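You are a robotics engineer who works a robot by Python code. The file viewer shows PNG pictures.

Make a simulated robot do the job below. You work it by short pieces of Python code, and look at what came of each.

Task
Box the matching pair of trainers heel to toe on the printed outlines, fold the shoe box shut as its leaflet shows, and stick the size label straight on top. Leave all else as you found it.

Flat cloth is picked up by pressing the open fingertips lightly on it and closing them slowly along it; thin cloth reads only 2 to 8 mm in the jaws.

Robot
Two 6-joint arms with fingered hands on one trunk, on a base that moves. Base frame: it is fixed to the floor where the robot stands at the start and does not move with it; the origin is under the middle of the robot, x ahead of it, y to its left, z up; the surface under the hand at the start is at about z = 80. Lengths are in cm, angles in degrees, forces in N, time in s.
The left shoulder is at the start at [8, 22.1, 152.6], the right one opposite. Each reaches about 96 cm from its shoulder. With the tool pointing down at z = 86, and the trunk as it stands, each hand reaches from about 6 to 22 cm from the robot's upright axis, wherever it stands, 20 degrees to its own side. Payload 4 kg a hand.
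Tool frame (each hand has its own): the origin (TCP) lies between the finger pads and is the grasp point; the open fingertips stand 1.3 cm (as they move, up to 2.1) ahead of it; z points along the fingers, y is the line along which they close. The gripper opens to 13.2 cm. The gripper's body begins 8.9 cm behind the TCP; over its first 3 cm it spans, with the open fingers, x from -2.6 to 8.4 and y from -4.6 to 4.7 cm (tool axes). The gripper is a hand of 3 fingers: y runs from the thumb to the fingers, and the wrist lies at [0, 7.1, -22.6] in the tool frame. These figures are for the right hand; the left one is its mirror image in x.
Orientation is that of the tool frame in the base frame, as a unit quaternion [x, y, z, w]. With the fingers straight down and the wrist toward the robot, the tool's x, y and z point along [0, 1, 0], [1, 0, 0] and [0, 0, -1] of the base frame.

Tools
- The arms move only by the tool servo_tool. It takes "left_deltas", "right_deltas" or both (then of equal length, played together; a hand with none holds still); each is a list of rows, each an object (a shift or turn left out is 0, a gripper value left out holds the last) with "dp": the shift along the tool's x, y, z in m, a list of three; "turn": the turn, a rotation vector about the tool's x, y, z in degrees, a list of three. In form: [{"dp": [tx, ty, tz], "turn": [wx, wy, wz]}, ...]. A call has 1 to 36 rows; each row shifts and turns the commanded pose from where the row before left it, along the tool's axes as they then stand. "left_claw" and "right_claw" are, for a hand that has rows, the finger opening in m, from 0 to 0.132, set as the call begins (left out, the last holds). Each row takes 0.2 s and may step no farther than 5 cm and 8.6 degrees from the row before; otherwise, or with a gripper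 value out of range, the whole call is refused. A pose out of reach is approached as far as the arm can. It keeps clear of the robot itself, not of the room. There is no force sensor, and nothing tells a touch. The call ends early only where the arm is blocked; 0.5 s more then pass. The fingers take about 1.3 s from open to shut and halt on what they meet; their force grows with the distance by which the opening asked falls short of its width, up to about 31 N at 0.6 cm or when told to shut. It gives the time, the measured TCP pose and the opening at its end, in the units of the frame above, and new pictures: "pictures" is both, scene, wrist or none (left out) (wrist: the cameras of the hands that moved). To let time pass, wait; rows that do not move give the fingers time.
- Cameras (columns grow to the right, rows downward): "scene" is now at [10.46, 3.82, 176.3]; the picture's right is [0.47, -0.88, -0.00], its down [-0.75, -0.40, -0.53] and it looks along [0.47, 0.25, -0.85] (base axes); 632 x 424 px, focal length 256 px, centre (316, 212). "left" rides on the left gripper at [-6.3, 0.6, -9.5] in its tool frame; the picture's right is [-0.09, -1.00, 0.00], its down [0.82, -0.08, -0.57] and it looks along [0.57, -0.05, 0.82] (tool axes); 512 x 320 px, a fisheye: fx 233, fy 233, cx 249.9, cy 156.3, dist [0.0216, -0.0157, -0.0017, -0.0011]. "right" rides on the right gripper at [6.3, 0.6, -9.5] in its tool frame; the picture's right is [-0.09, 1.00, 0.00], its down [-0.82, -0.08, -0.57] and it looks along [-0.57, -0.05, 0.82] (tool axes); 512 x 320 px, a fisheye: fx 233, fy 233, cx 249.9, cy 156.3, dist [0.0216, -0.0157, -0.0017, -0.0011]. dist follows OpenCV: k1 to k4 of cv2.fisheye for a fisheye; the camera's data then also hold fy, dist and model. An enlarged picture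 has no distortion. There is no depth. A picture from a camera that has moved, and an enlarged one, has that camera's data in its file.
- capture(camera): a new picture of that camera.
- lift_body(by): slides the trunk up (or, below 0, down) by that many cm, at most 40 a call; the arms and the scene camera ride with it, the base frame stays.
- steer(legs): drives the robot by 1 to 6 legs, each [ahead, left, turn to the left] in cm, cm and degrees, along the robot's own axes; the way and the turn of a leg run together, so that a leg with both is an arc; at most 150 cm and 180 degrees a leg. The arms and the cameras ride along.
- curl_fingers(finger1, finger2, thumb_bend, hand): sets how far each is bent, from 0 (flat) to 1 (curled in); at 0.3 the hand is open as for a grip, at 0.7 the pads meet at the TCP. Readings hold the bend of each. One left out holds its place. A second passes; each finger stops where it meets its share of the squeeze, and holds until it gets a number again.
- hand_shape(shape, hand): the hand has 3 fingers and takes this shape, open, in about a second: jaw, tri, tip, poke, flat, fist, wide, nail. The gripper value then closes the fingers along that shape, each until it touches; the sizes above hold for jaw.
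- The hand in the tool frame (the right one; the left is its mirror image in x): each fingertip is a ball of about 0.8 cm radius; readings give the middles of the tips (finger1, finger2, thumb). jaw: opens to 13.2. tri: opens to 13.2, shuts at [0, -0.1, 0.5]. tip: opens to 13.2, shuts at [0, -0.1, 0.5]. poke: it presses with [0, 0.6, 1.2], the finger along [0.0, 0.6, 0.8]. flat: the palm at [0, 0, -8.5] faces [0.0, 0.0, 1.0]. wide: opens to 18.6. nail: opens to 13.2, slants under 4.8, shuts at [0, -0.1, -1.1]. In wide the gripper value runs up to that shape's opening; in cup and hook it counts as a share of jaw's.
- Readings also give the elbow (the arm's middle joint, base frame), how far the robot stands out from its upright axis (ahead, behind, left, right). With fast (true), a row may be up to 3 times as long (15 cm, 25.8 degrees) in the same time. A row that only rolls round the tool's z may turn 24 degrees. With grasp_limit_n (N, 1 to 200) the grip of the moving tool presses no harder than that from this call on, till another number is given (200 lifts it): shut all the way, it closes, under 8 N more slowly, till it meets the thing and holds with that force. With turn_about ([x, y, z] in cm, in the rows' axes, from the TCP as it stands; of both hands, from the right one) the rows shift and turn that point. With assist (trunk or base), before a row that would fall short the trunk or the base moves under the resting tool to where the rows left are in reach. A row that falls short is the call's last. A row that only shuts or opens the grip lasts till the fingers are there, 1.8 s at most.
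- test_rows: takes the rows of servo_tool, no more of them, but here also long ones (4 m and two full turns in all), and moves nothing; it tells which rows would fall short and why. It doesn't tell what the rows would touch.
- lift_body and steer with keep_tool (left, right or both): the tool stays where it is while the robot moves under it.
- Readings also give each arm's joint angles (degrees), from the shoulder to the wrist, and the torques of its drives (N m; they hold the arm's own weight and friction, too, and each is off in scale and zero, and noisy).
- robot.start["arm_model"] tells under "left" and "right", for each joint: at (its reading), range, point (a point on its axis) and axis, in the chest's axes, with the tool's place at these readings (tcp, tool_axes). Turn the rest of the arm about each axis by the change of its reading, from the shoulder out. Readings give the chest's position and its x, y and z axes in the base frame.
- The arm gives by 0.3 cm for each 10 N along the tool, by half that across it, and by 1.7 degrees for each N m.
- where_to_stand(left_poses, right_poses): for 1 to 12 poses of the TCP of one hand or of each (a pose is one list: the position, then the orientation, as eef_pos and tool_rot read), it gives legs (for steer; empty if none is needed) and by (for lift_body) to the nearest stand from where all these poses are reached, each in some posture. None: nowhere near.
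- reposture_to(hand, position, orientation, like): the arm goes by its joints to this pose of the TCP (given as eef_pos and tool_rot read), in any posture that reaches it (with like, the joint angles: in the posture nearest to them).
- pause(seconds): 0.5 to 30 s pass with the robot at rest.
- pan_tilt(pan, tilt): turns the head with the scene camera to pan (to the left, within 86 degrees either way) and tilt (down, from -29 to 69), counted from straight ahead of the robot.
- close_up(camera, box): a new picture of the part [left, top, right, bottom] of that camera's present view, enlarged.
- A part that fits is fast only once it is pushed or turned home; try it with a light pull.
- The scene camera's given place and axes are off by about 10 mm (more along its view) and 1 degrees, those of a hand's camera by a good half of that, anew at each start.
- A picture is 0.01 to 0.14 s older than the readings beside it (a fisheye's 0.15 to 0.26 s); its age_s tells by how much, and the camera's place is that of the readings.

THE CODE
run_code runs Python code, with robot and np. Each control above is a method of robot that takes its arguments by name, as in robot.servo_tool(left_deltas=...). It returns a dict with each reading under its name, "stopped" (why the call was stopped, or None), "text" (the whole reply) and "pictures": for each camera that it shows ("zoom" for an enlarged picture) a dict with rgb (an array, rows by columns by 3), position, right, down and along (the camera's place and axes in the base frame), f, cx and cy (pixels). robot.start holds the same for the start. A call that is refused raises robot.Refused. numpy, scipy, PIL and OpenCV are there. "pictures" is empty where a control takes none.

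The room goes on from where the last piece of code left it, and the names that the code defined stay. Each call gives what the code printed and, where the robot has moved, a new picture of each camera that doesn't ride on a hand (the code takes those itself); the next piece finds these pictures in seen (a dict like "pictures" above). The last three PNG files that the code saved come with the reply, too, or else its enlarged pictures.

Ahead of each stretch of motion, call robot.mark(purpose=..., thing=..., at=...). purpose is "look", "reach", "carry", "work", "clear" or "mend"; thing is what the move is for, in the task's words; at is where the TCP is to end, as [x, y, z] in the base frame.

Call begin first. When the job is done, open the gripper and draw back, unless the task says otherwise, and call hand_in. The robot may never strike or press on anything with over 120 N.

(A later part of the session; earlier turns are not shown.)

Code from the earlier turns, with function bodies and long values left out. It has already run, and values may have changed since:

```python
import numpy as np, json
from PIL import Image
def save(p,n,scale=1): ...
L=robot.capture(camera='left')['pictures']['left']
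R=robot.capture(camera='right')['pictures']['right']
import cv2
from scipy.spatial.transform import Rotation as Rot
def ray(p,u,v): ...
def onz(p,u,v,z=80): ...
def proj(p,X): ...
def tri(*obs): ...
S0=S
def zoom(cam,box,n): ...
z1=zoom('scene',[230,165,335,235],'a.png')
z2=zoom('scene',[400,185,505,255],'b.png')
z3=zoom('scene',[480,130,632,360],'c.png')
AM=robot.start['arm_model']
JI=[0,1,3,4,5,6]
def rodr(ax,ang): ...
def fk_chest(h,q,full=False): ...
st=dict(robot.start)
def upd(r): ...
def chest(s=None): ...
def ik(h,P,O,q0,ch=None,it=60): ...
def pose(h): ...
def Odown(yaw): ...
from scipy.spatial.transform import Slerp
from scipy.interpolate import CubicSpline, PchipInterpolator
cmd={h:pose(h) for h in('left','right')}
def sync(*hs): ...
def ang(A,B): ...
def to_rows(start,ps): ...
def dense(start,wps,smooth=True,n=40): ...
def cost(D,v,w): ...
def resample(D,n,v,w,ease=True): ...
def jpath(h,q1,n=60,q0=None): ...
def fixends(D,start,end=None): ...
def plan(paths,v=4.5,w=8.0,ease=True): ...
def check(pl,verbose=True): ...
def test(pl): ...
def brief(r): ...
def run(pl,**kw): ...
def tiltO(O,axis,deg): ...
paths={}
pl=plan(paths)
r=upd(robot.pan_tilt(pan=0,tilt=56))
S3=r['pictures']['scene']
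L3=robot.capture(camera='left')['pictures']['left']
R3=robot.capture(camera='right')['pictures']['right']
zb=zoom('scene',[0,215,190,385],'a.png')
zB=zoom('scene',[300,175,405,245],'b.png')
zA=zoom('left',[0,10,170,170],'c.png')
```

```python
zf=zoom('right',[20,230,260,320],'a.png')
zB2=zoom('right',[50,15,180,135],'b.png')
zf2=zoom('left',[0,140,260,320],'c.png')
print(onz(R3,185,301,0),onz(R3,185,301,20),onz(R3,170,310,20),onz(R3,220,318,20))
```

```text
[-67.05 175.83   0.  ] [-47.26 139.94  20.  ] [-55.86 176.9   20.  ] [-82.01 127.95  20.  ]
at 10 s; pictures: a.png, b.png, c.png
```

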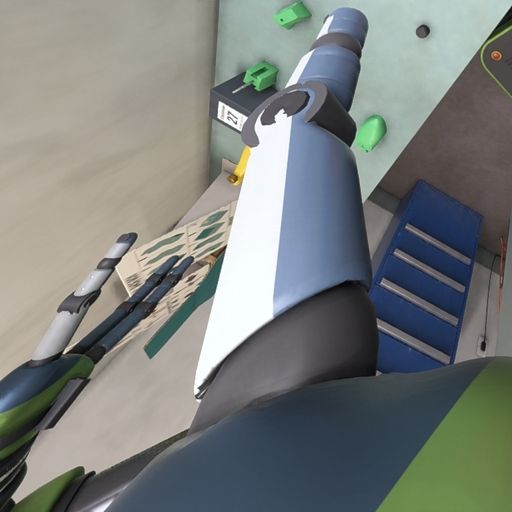

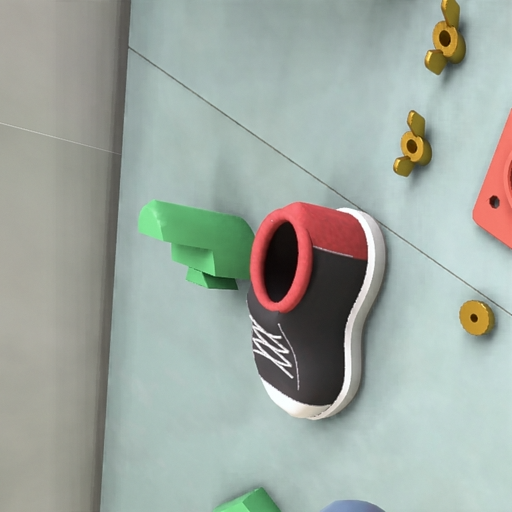

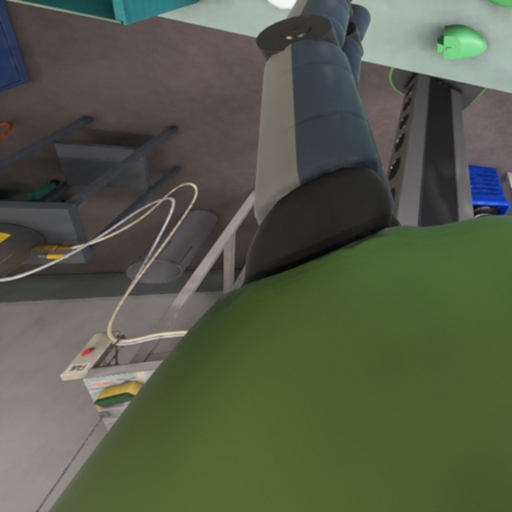

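```python
e1,e2=onz(S3,218,342.5),onz(S3,545,234)
print('edge',e1,e2); d=e1-e2; TH=np.degrees(np.arctan2(-d[0],d[1])); print('bench heading',TH)
Rb=rodr([0,0,1],TH)
def B(X): return Rb.T@np.array(X,float)
def W(X): return Rb@np.array(X,float)
print('edge a',B(e1),B(e2))
for n,o in dict(backbot=[(zb,327,222),(zA,197,332)],frontbot=[(zb,317,358),(zA,202,462)],backtop=[(zb,283,205),(zA,105,333)],flap=[(zb,305,172),(zA,115,325)],labelc=[(zb,468,87),(zA,392,316)],labelc2=[(zb,519,75),(zA,456,344)],labeltl=[(zb,463,26),(zA,420,189)],labeltr=[(zb,513,14),(zA,489,234)],redtop=[(zb,427,92),(zA,337,250)]).items():
    X,e=tri(*o); print(n,B(X),e)
print('front top',B(onz(zA,122,485,90)),B(onz(zA,122,485,89)))
for z in (100,105,110,115):
    print(z,'notch',B(onz(zb,163,163,z)),'tuck',B(onz(zb,100,141,z)),'R cam',B(onz(zf,147,352,z)),'leaflet',B(onz(zb,53,32,z)))
```

```text
edge [23.03 33.2  80.  ] [ 65.06 -98.39  80.  ]
bench heading 17.7131207291784
edge a [32.04 24.62 80.  ] [  32.04 -113.52   80.  ]
backbot [56.02 55.64 76.93] [0.14, 0.14]
frontbot [36.9  54.96 77.76] [0.11, 0.11]
backtop [54.53 53.92 88.91] [0.3, 0.3]
flap [56.36 49.09 92.96] [0.2, 0.2]
labelc [66.93 30.59 86.34] [0.17, 0.17]
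labelc2 [67.15 22.92 85.82] [0.37, 0.37]
labeltl [77.92 30.37 87.49] [0.41, 0.41]
labeltr [78.08 22.75 87.19] [0.27, 0.27]
redtop [71.99 39.59 79.91] [0.09, 0.09]
front top [38.63 52.92 90.  ] [37.87 53.93 89.  ]
100 notch [ 59.12  61.57 100.  ] tuck [ 64.65  69.69 100.  ] R cam [129.82 550.54 100.  ] leaflet [ 84.54  80.18 100.  ]
105 notch [ 55.96  57.32 105.  ] tuck [ 61.13  64.91 105.  ] R cam [107.22 402.66 105.  ] leaflet [ 79.72  74.72 105.  ]
110 notch [ 52.8   53.08 110.  ] tuck [ 57.61  60.13 110.  ] R cam [ 84.62 254.77 110.  ] leaflet [ 74.9   69.26 110.  ]
115 notch [ 49.64  48.83 115.  ] tuck [ 54.09  55.36 115.  ] R cam [ 62.02 106.89 115.  ] leaflet [ 70.08  63.79 115.  ]
at 10 s; pictures: none, as the robot has not moved
```

```python
def leg_to(x,y,hd):
    x0,y0,h0=st['robot x, y, heading']; th=hd-h0
    D=rodr([0,0,1],-(h0+th/2))@np.array([x-x0,y-y0,0.])
    k=1 if abs(th)<1e-3 else np.radians(th/2)/np.sin(np.radians(th/2))
    return [float(D[0]*k),float(D[1]*k),float(th)]
def drive(a,l,hd=None,**kw):
    X=W([a,l,0]); lg=leg_to(X[0],X[1],TH if hd is None else hd); print('leg',np.array(lg))
    r=upd(robot.steer(legs=[lg],**kw)); sync()
    x,y,h=st['robot x, y, heading']; print('stopped',r['stopped'],'base',B([x,y,0]),h,'L',B(pose('left')[0]),'R',B(pose('right')[0]))
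    return r
def cap(cam):
    p=robot.capture(camera=cam)['pictures'][cam]; p['cam']=cam; p['st']=dict(st); return p
for p,c in((S3,'scene'),(L3,'left'),(R3,'right')): p['cam']=c; p['st']=dict(st)
robot.mark(purpose='reach',thing='right-hand trainer on the bench',at=[float(x) for x in W([56,-38,110])])
r=drive(6,-2)
S4=cap('scene'); save(S4,'a.png',2)
L4=cap('left'); save(L4,'b.png',2)
R4=cap('right')
zb4=zoom('scene',[0,190,190,360],'c.png')
```

```text
leg [ 6.53 -0.98 17.71]
stopped None base [ 6.51 -1.99  0.  ] 17.4 L [ 56.41  33.53 110.24] R [ 56.27 -38.37 109.95]
at 12 s; pictures: scene, a.png, b.png, c.png
```

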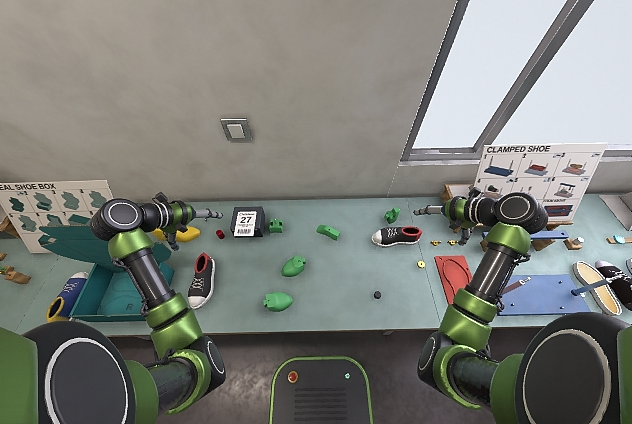

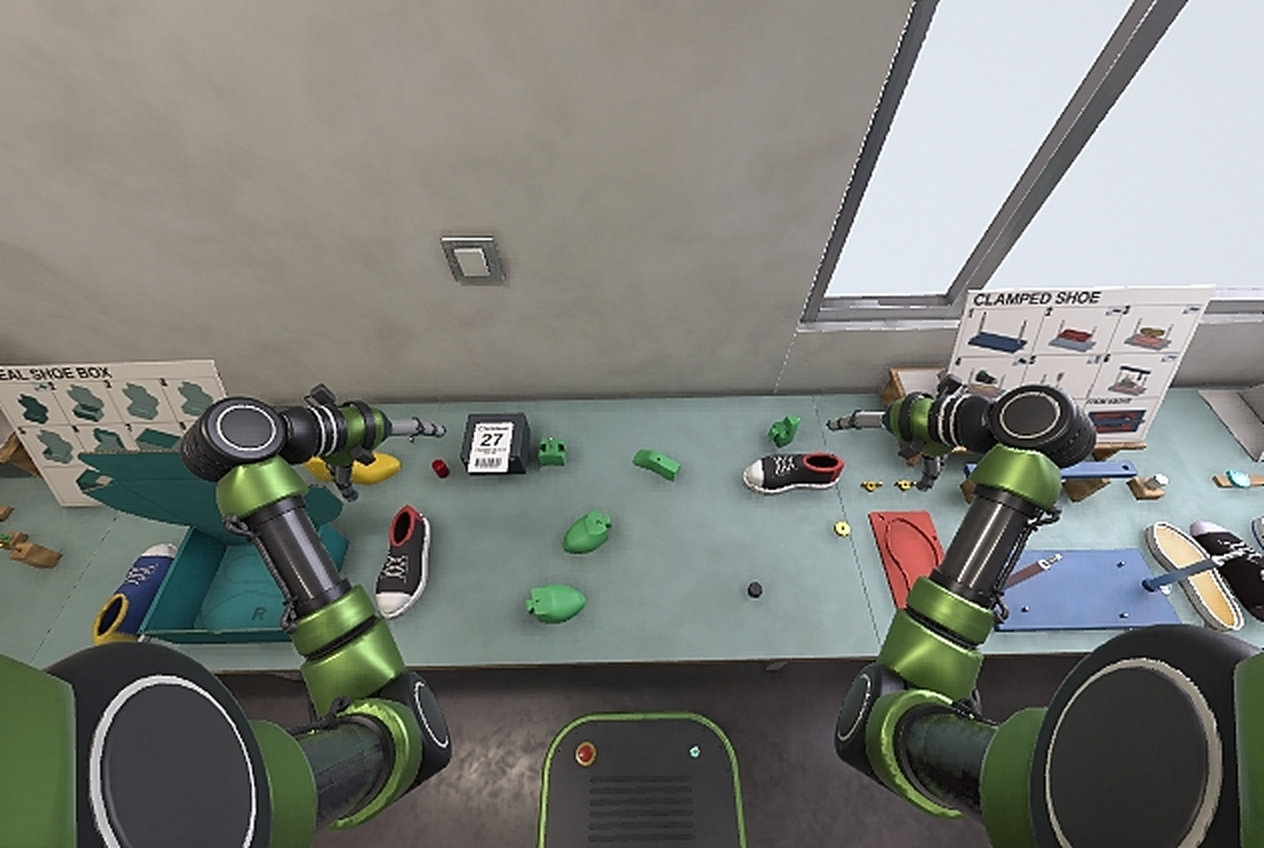

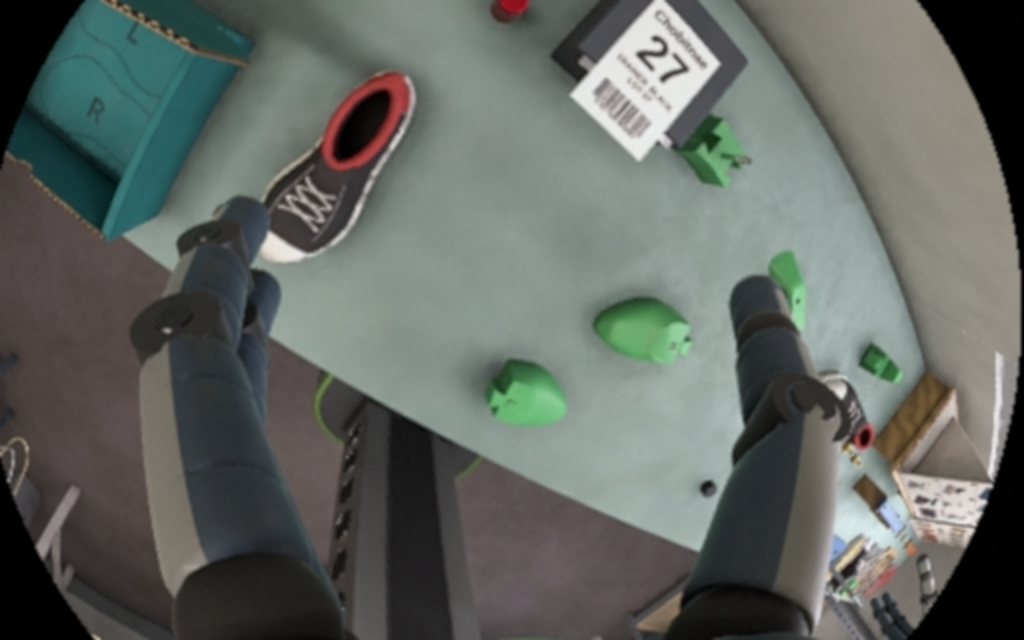

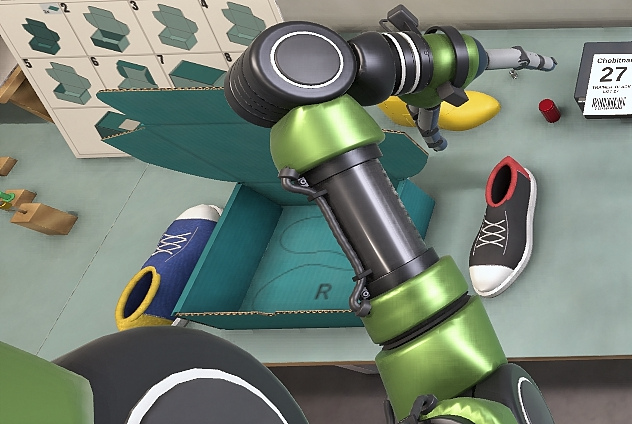

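```python
zl=zoom('scene',[0,178,112,253],'a.png'); save(zl,'a.png',2)
zbx=zoom('scene',[30,215,190,335],'b.png'); save(zbx,'b.png',2)
zlb=zoom('left',[0,0,140,130],'c.png'); save(zlb,'c.png',2)
```

```text
at 12 s; pictures: a.png, b.png, c.png
```

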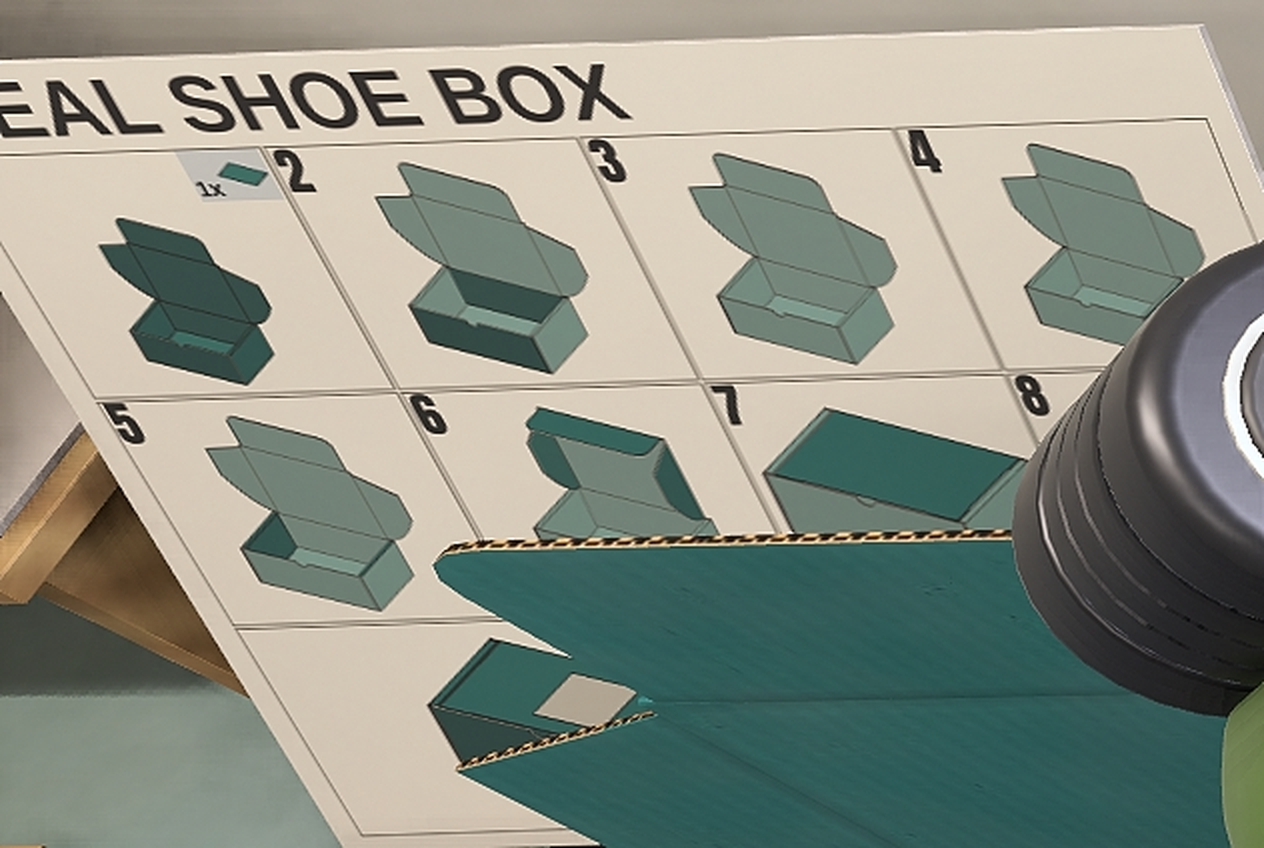

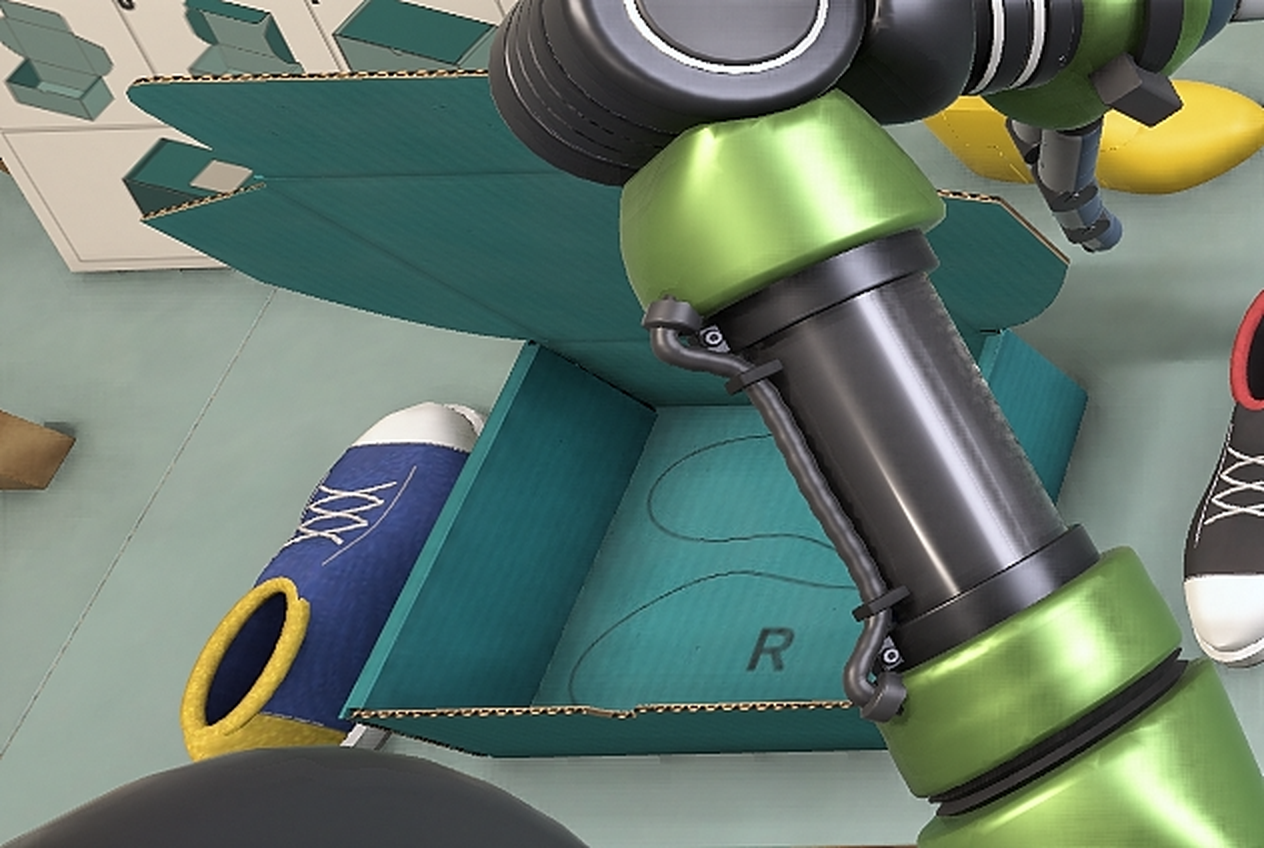

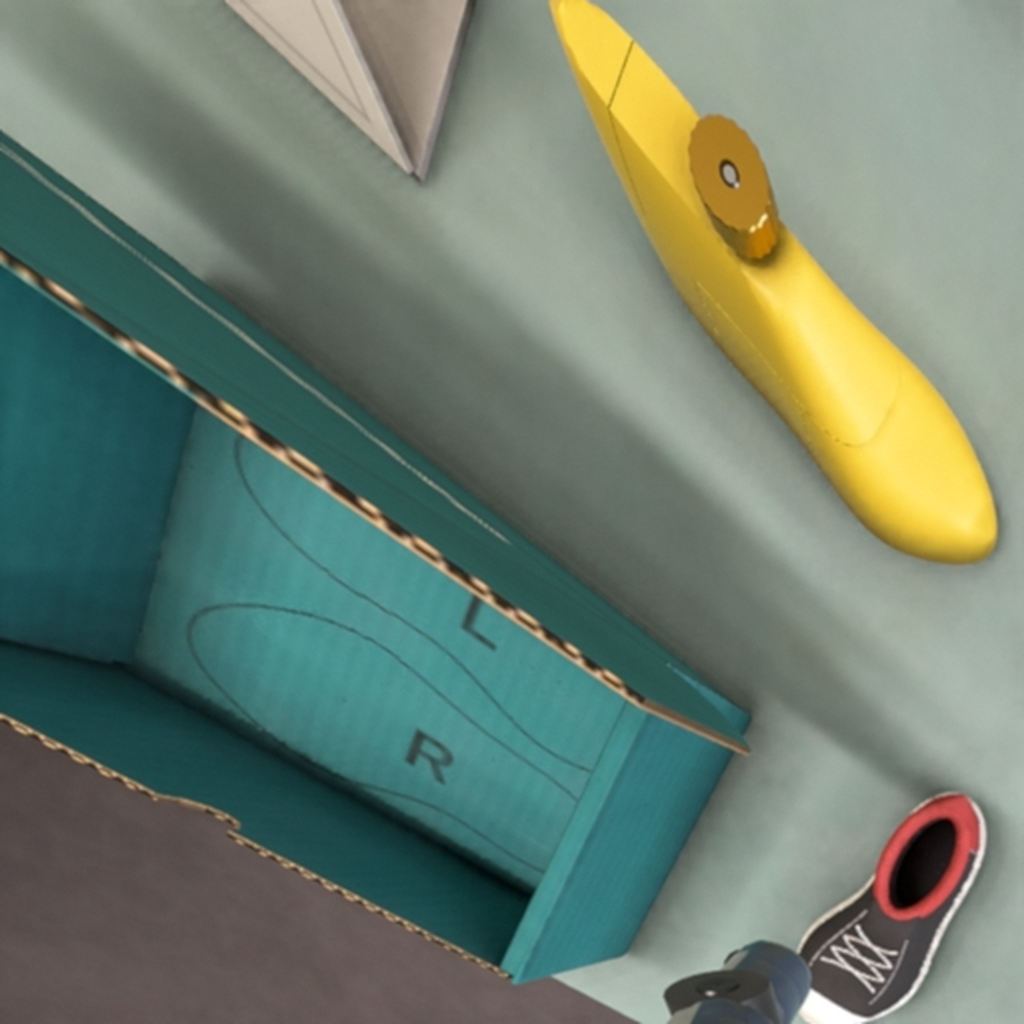

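```python
save(R4,'a.png',2)
zs1=zoom('scene',[340,195,480,305],'b.png'); save(zs1,'b.png',2)
zs2=zoom('scene',[170,195,345,320],'c.png'); save(zs2,'c.png',2)
```

```text
at 12 s; pictures: a.png, b.png, c.png
```

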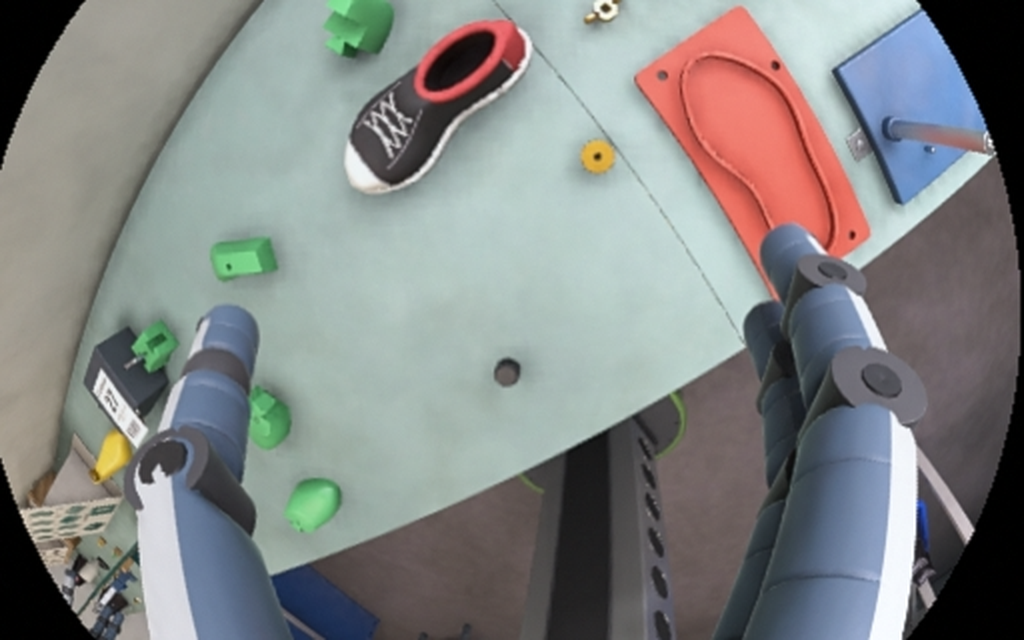

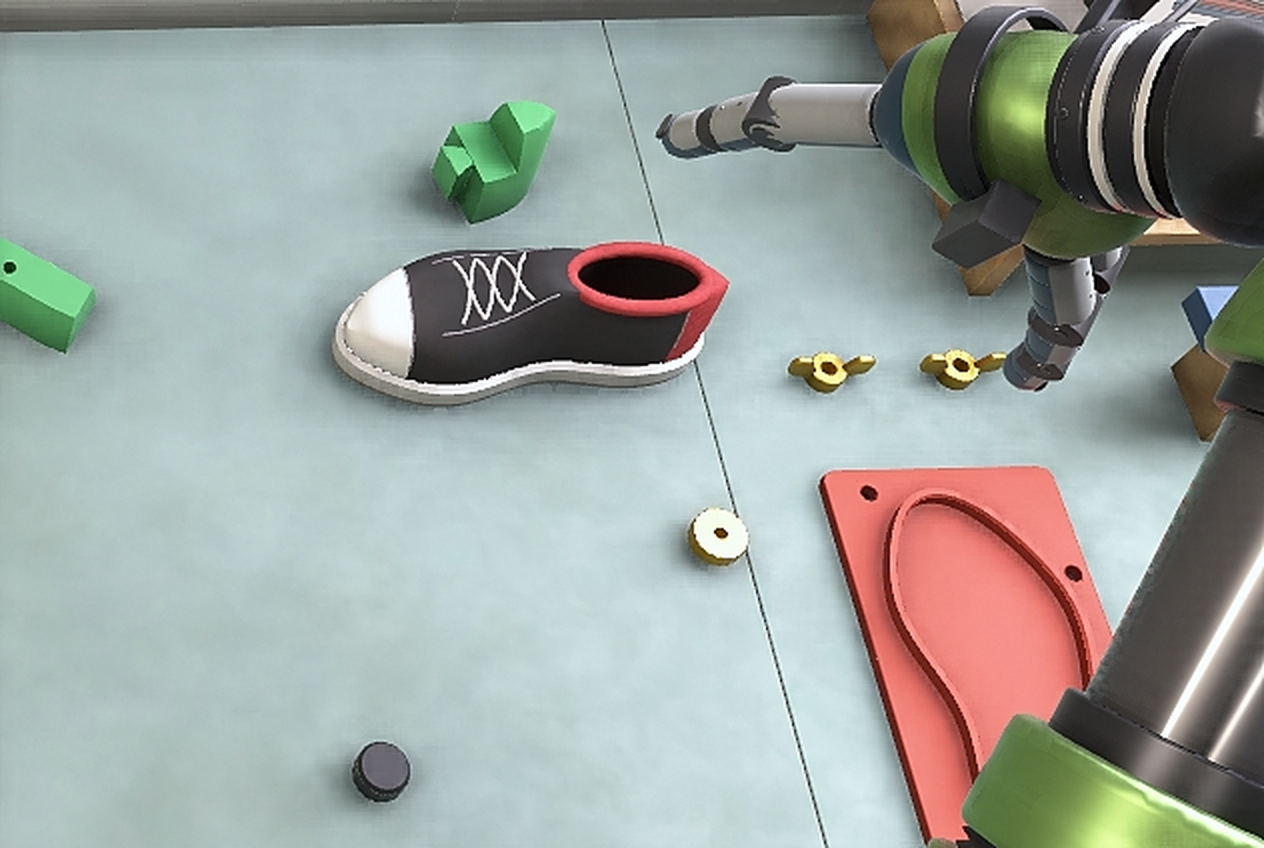

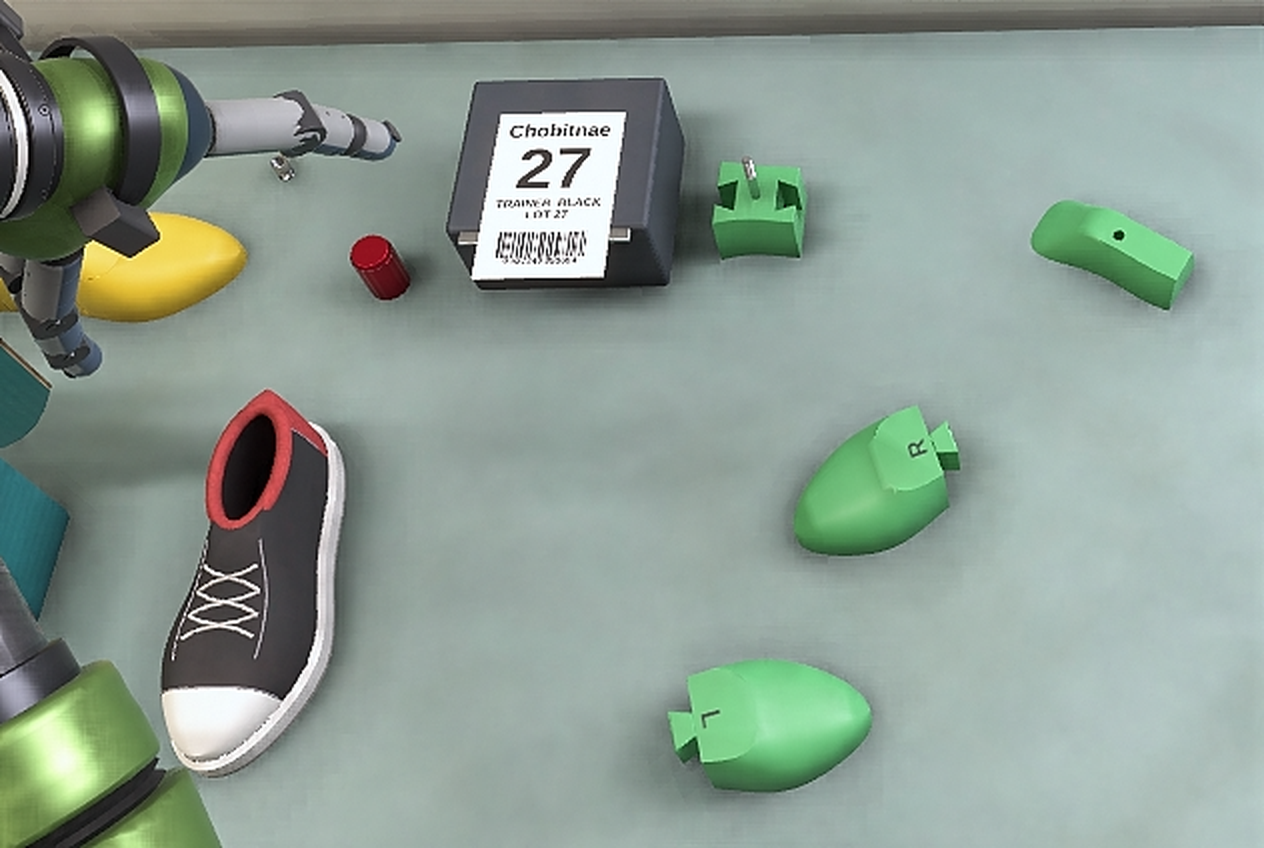

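```python
from scipy.optimize import least_squares
def tag(p,cam,s): p['cam']=cam; p['st']=s
s0=dict(robot.start); s3=S3['st']; s4=S4['st']
for p in(S0,z1,z2,z3): tag(p,'scene',s0)
tag(L,'left',s0); tag(R,'right',s0)
for p in(zb,zB): tag(p,'scene',s3)
tag(zA,'left',s3); tag(zB2,'right',s3)
for p in(zb4,zl,zbx,zs1,zs2): tag(p,'scene',s4)
tag(zlb,'left',s4)
def zoom(cam,box,n=None,scale=2):
    p=robot.close_up(camera=cam,box=[int(round(b)) for b in box])['pictures']['zoom']; tag(p,cam,dict(st))
    if n: save(p,n,scale)
    return p
CAL={c:np.zeros(6) for c in('scene','left','right')}
def cor(p,cal=None):
    c=(cal or CAL)[p['cam']]
    if p['cam']=='scene': F=np.array([p['right'],p['down'],p['along']]).T
    else: F=Rot.from_quat(p['st'][p['cam']+'_tool_rot']).as_matrix()
    Rr=Rot.from_rotvec(F@np.radians(c[:3])).as_matrix()
    q=dict(p); q['position']=p['position']+F@c[3:6]
    for k in('right','down','along'): q[k]=Rr@p[k]
    return q
def h2(p,u,v): return (p,u/2,v/2)
OBS={
'G1':[h2(L,721,47),h2(R,765,25),h2(L3,744,154),h2(R3,147,320),h2(R4,229,266),h2(zs1,9,267),h2(zs2,1119,235),h2(S3,567,441)],
'cap':[h2(R,434,386),h2(R3,349,350),h2(R4,507,374),h2(zs1,382,767),h2(S3,683,532)],
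'ynut':[h2(R,634,484),h2(R3,333,135),h2(R4,597,157),h2(zs1,721,533),(zB,436,323),(zB2,474,318),h2(L3,839,358)],
'hole1':[h2(R,668,514),h2(R3,360,44),h2(R4,663,76),h2(zs1,868,493),(zB,526,270),(zB2,494,202)],
'hole2':[h2(R4,776,65),h2(zs1,1074,573)],
'hole3':[h2(R3,615,94),h2(R4,852,235)],
'wn1':[h2(R3,304,16),h2(R4,606,8),h2(zs1,829,369),(zB,483,195),(zB2,412,146),(z2,403,349)],
'wn2':[h2(zs1,960,366),(zB,566,170),(zB2,444,38),(z2,515,365)],
'labBL':[h2(L3,337,19),h2(L4,571,95),h2(zs2,471,280),(zA,392,316),(zb,468,87)],
'labBR':[h2(L3,439,51),h2(L4,640,160),h2(zs2,604,277),(zA,456,344),(zb,519,75)],
'labTR':[h2(L,612,509),h2(L4,720,65),h2(zs2,626,112),(zA,489,234),(zb,513,14),(z1,386,120)],
'labTL':[h2(L,613,565),h2(zs2,499,113),(zA,420,189),(z1,284,108)],
'red':[h2(zs2,371,254),(zA,337,251),(z1,162,204),(zb,427,92)],
'boxBRb':[(zb,327,222),(zA,197,332),h2(zlb,750,716),h2(zbx,1087,395),h2(zs2,69,517)],
'boxFRb':[(zb,317,358),(zA,202,462),h2(zlb,628,955)],
'boxFRt':[(zA,124,486),h2(zlb,517,983)],
'boxBLin':[h2(zbx,657,408)],
}
OBS.pop('boxBLin')
def tipW(s,h,i): return np.array(s[h+'_eef_pos'])+Rot.from_quat(s[h+'_tool_rot']).as_matrix()@np.array(s[h+'_fingertips'][i])
for p,h in((L4,'left'),(R4,'right'),(zs2,'left'),(zs1,'right')):
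    print(h,[ (proj(p,tipW(p['st'],h,i))*2).round() for i in range(3)])
KN=[]
def BA(verbose=True):
    names=list(OBS); X0=np.concatenate([tri(*[(cor(p),u,v) for p,u,v in OBS[n]])[0] for n in names])
    def res(x,det=False):
        cal={c:x[6*i:6*i+6] for i,c in enumerate(('scene','left','right'))}; out=[]; cache={}
        def cc(p):
            if id(p) not in cache: cache[id(p)]=cor(p,cal)
            return cache[id(p)]
        lab=[]
        for i,n in enumerate(names):
            X=x[18+3*i:21+3*i]
            for p,u,v in OBS[n]:
                o,d=ray(cc(p),u,v); D=X-o; dist=np.linalg.norm(D); out+=list((D/dist-d)*dist/(0.08+0.002*dist)); lab.append((n,p['cam'],np.linalg.norm(D/dist-d)*dist))
        for X,p,u,v,sg in KN:
            o,d=ray(cc(p),u,v); D=X-o; dist=np.linalg.norm(D); out+=list((D/dist-d)*dist/sg); lab.append(('known',p['cam'],np.linalg.norm(D/dist-d)*dist))
        if det: return lab
        out+=list(cal['scene']/[.7,.7,.7,.6,.6,1.0])+list(cal['left']/[.4,.4,.4,.4,.4,.5])+list(cal['right']/[.4,.4,.4,.4,.4,.5])
        return np.array(out)
    s=least_squares(res,np.r_[CAL['scene'],CAL['left'],CAL['right'],X0],loss='soft_l1')
    for i,c in enumerate(('scene','left','right')): CAL[c]=s.x[6*i:6*i+6].copy(); print(c,CAL[c])
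    lab=res(s.x,True); PT={n:s.x[18+3*i:21+3*i] for i,n in enumerate(names)}
    if verbose:
        for n in names: print(n,B(PT[n]),[(c[0],round(float(e),2)) for m,c,e in lab if m==n])
        print([(c,round(float(e),2)) for m,c,e in lab if m=='known'])
    return PT
PT=BA()
```

```text
left [array([219., 233.]), array([242., 307.]), array([756., 314.])]
right [array([769., 234.]), array([755., 310.]), array([236., 316.])]
left [array([ 55., 305.]), array([ 83., 349.]), array([371., 139.])]
right [array([1016.,  347.]), array([992., 397.]), array([661., 159.])]
scene [ 0.02 -0.14  1.07 -0.22  0.21  0.91]
left [ 0.11  0.15  0.06 -0.05  0.29 -0.88]
right [ 0.29  0.64 -0.13 -0.06  0.04  0.47]
G1 [71.36 -7.27 82.99] [('l', 0.14), ('r', 0.01), ('l', 0.06), ('r', 0.42), ('r', 0.15), ('s', 0.15), ('s', 0.11), ('s', 0.25)]
cap [ 44.67 -23.55  81.44] [('r', 0.03), ('r', 0.09), ('r', 0.03), ('s', 0.09), ('s', 0.14)]
ynut [ 55.89 -42.13  81.62] [('r', 0.1), ('r', 0.02), ('r', 0.07), ('s', 0.12), ('s', 0.09), ('r', 0.09), ('l', 0.14)]
hole1 [ 58.05 -50.48  81.26] [('r', 0.13), ('r', 0.07), ('r', 0.06), ('s', 0.08), ('s', 0.07), ('r', 0.08)]
hole2 [ 53.68 -59.53  81.  ] [('r', 0.01), ('s', 0.02)]
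hole3 [ 37.06 -58.2   80.88] [('r', 0.04), ('r', 0.04)]
wn1 [ 65.14 -50.36  81.2 ] [('r', 0.1), ('r', 0.06), ('s', 0.05), ('s', 0.15), ('r', 0.1), ('s', 0.07)]
wn2 [ 65.04 -57.26  81.47] [('s', 0.04), ('s', 0.07), ('r', 0.02), ('s', 0.01)]
labBL [66.63 30.45 88.06] [('l', 0.03), ('l', 0.09), ('s', 0.1), ('l', 0.1), ('s', 0.24)]
labBR [66.78 22.88 87.72] [('l', 0.09), ('l', 0.05), ('s', 0.06), ('l', 0.08), ('s', 0.12)]
labTR [77.96 22.82 88.04] [('l', 0.02), ('l', 0.09), ('s', 0.03), ('l', 0.02), ('s', 0.12), ('s', 0.03)]
labTL [77.75 30.27 88.5 ] [('l', 0.08), ('s', 0.13), ('l', 0.06), ('s', 0.17)]
red [70.79 38.33 83.96] [('s', 0.05), ('l', 0.02), ('s', 0.11), ('s', 0.14)]
boxBRb [55.98 54.15 80.18] [('s', 0.07), ('l', 0.12), ('l', 0.09), ('s', 0.06), ('s', 0.1)]
boxFRb [37.73 53.86 80.51] [('s', 0.15), ('l', 0.04), ('l', 0.07)]
boxFRt [38.1  53.48 90.38] [('l', 0.09), ('l', 0.07)]
[]
at 12 s; pictures: none, as the robot has not moved
```

```python
from PIL import ImageDraw
def projN(p,X):
    X=X-p['position']; x,y,z=X@p['right'],X@p['down'],X@p['along']
    if p.get('model')=='fisheye':
        r=np.hypot(x,y)+1e-9; th=np.arctan2(r,z); k=p['dist']
        td=th*(1+k[0]*th**2+k[1]*th**4+k[2]*th**6+k[3]*th**8)
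        return p['cx']+p['f']*td*x/r,p['cy']+p['fy']*td*y/r
    z=np.where(z>1e-3,z,1e-3)
    return p['cx']+p['f']*x/z,p['cy']+p['f']*y/z
def ortho(p,z,a0,a1,l0,l1,s=30,grid=2,gain=1):
    # up = +a, left = +l
    q=cor(p); A=a1-(np.arange(int((a1-a0)*s))+.5)/s; Ll=l1-(np.arange(int((l1-l0)*s))+.5)/s
    AA,LL=np.meshgrid(A,Ll,indexing='ij'); X=np.stack([AA,LL,np.full_like(AA,z)],-1)@Rb.T
    u,v=projN(q,X); im=cv2.remap(p['rgb'],(u-.5).astype('f4'),(v-.5).astype('f4'),cv2.INTER_CUBIC)
    im=Image.fromarray(np.clip(im*float(gain),0,255).astype('u1')); d=ImageDraw.Draw(im,'RGBA')
    if grid:
        for a in np.arange(np.ceil(a0/grid)*grid,a1,grid): d.line([0,(a1-a)*s,im.width,(a1-a)*s],fill=(255,255,0,70)); d.text((2,(a1-a)*s),f'{a:g}',fill=(255,0,0,255))
        for l in np.arange(np.ceil(l0/grid)*grid,l1,grid): d.line([(l1-l)*s,0,(l1-l)*s,im.height],fill=(255,255,0,70)); d.text(((l1-l)*s+2,2),f'{l:g}',fill=(255,0,0,255))
    return im
def stack(ims,n,horiz=False):
    if horiz:
        o=Image.new('RGB',(sum(i.width for i in ims),max(i.height for i in ims)));x=0
        for i in ims:o.paste(i,(x,0));x+=i.width
    else:
        o=Image.new('RGB',(max(i.width for i in ims),sum(i.height for i in ims)));y=0
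        for i in ims:o.paste(i,(0,y));y+=i.height
    o.save(n)
def T(*obs):
    X,e=tri(*[(cor(p),u,v) for p,u,v in obs]); return B(X),e
def Z(p,u,v,z): return B(onz(cor(p),u,v,z))
zB4=zoom('right',[160,0,280,110],'a.png')
stack([ortho(p,81.2,60,78,-46,-20) for p in(zs1,zB4)],'b.png')
stack([ortho(p,80.5,34,60,50,88,gain=1.4) for p in(zbx,zlb)],'c.png')
```

```text
at 12 s; pictures: a.png, b.png, c.png
```

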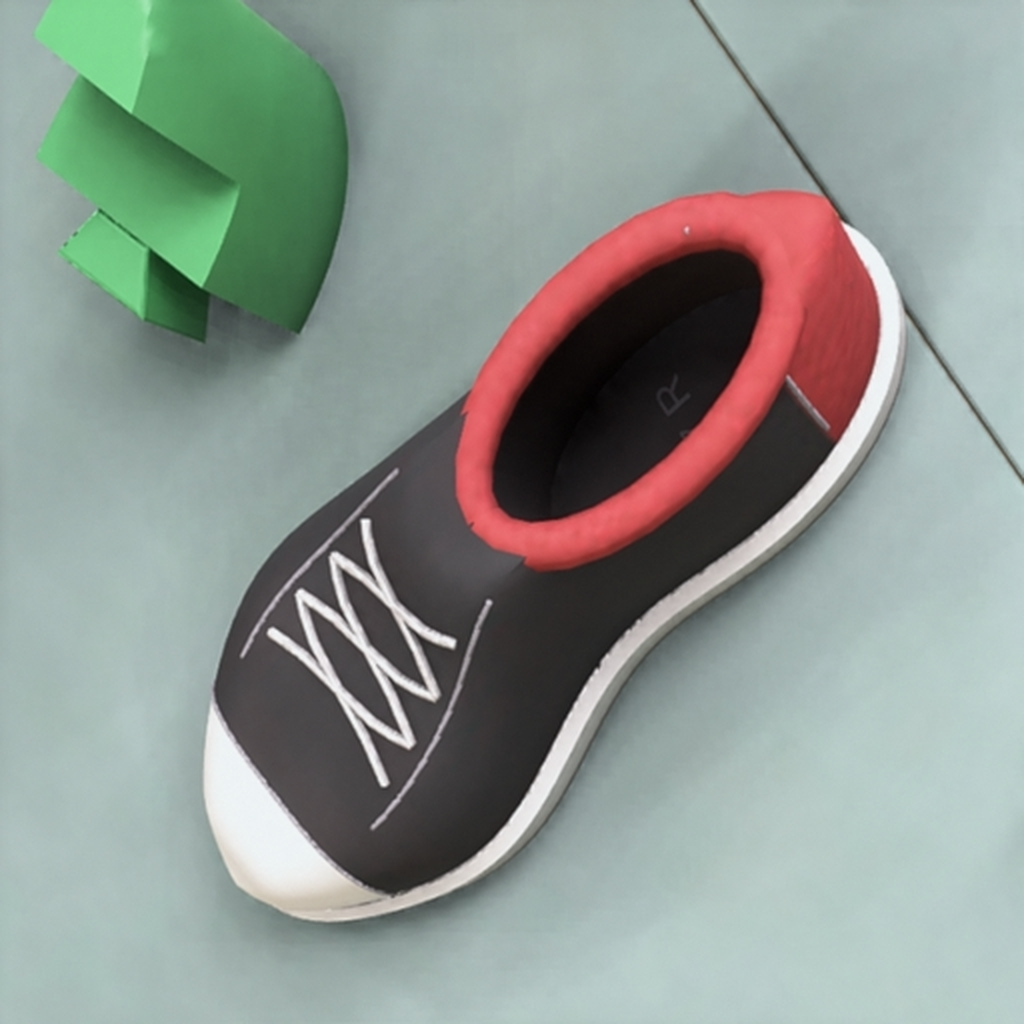

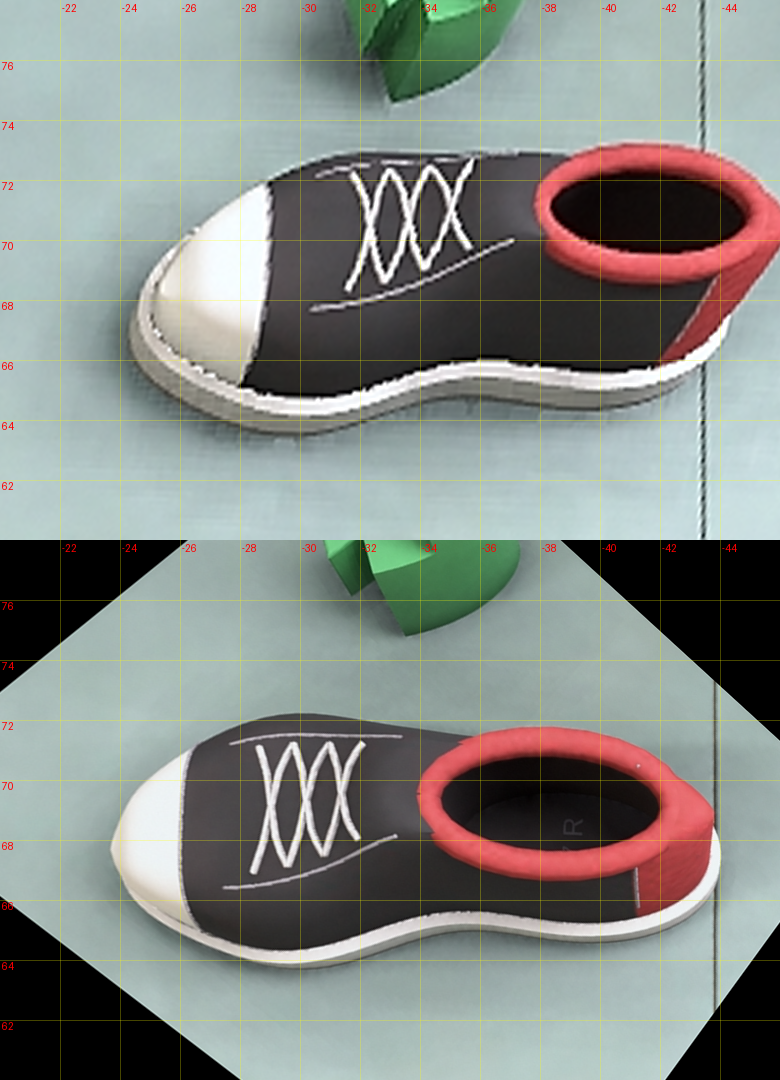

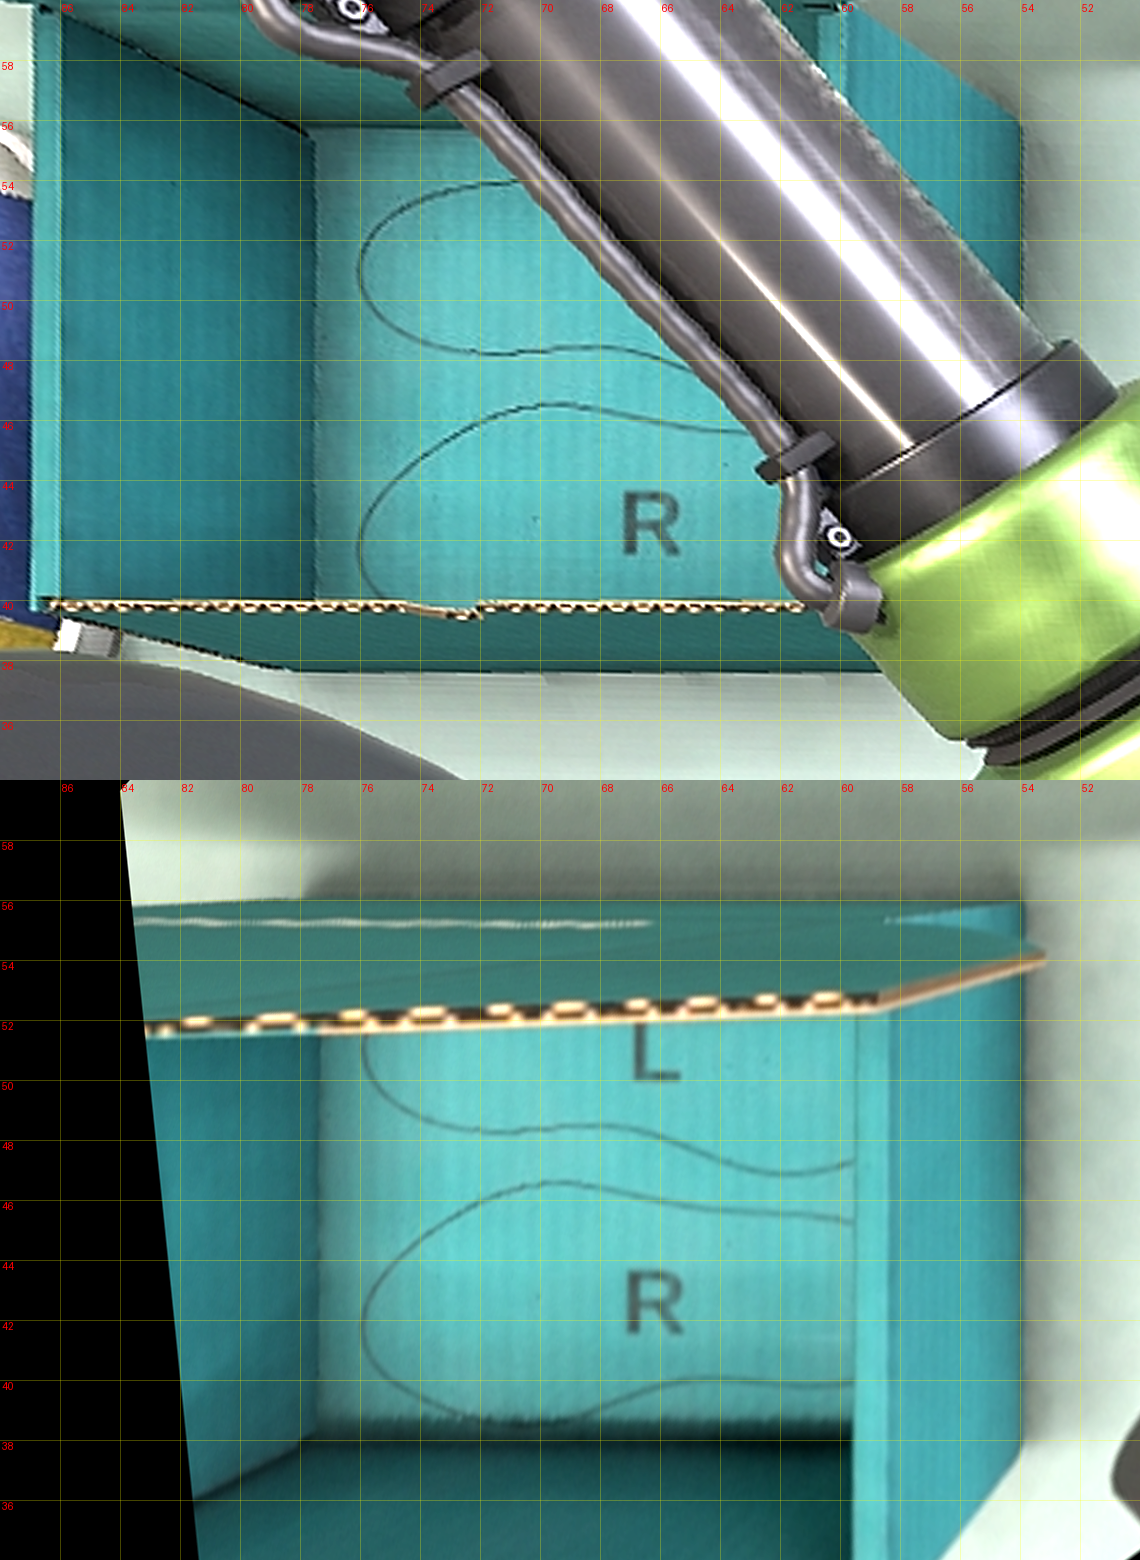

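```python
def intool(p,h,u,v,x):
    o,d=ray(cor(p),u,v); P=np.array(p['st'][h+'_eef_pos']); O=Rot.from_quat(p['st'][h+'_tool_rot']).as_matrix()
    o=O.T@(o-P); d=O.T@d; return o+d*(x-o[0])/d[0]
for n,(u,v,x) in dict(f_dist=(832,270,2.0),f_mid=(880,380,2.15),t_mid=(166,460,0.95),f_tip=(790,252,1.2),t_tip=(229,333,0),f_low_in=(790,620,1.2),f_low_out=(912,620,1.2),t_low_in=(285,620,0),t_low_out=(145,620,0)).items(): print(n,intool(R4,'right',u/2,v/2,x))
print('lace1',T(h2(zs1,463,322),h2(zB4,386,784)),'lace2',T(h2(zs1,535,299),h2(zB4,453,646)),'lace3',T(h2(zs1,525,252),h2(zB4,366,520)),'lace4',T(h2(zs1,455,261),h2(zB4,271,630)))
print('seam ends',T(h2(zs1,444,335),h2(zB4,372,828)),T(h2(zs1,559,295),h2(zB4,490,601)),T(h2(zs1,432,263),h2(zB4,241,657)))
print('heel seam',T(h2(zs1,690,314),h2(zB4,787,376)),T(h2(zs1,668,360),h2(zB4,833,440)))
print('heel top',T(h2(zs1,729,284),h2(zB4,836,212)))
print('collar front',T(h2(zs1,574,273),h2(zB4,482,521)),'collar back',T(h2(zs1,706,280),h2(zB4,762,230)))
stack([ortho(p,86.3,62,74,-46,-22,s=40,grid=1) for p in(zs1,zB4)],'a.png')
zh=zoom('scene',[400,180,540,270],'b.png')
```

```text
f_dist [ 2.    7.08 -2.1 ]
f_mid [ 2.15  5.81 -5.35]
t_mid [ 0.95 -5.63 -5.08]
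f_tip [1.2  7.54 0.16]
t_tip [ 0.   -7.34  0.15]
f_low_in [ 1.2   3.5  -7.88]
f_low_out [ 1.2   5.16 -8.53]
t_low_in [ 0.   -2.85 -7.19]
t_low_out [ 0.   -5.5  -7.85]
lace1 (array([ 65.93, -30.13,  85.82]), [0.05, 0.05]) lace2 (array([ 66.51, -33.56,  87.19]), [0.03, 0.03]) lace3 (array([ 69.33, -33.67,  86.99]), [0.03, 0.03]) lace4 (array([ 69.6 , -30.34,  85.81]), [0.0, 0.0])
seam ends (array([ 65.51, -29.13,  85.41]), [0.03, 0.03]) (array([ 66.56, -34.74,  87.42]), [0.01, 0.01]) (array([ 69.81, -29.26,  85.32]), [0.02, 0.02])
heel seam (array([ 65.81, -41.45,  86.57]), [0.07, 0.07]) (array([ 65.16, -41.33,  82.79]), [0.08, 0.08])
heel top (array([ 67.08, -43.61,  87.19]), [0.02, 0.02])
collar front (array([ 67.57, -35.63,  87.8 ]), [0.02, 0.02]) collar back (array([ 67.66, -42.56,  86.91]), [0.15, 0.15])
at 12 s; pictures: a.png, b.png
```

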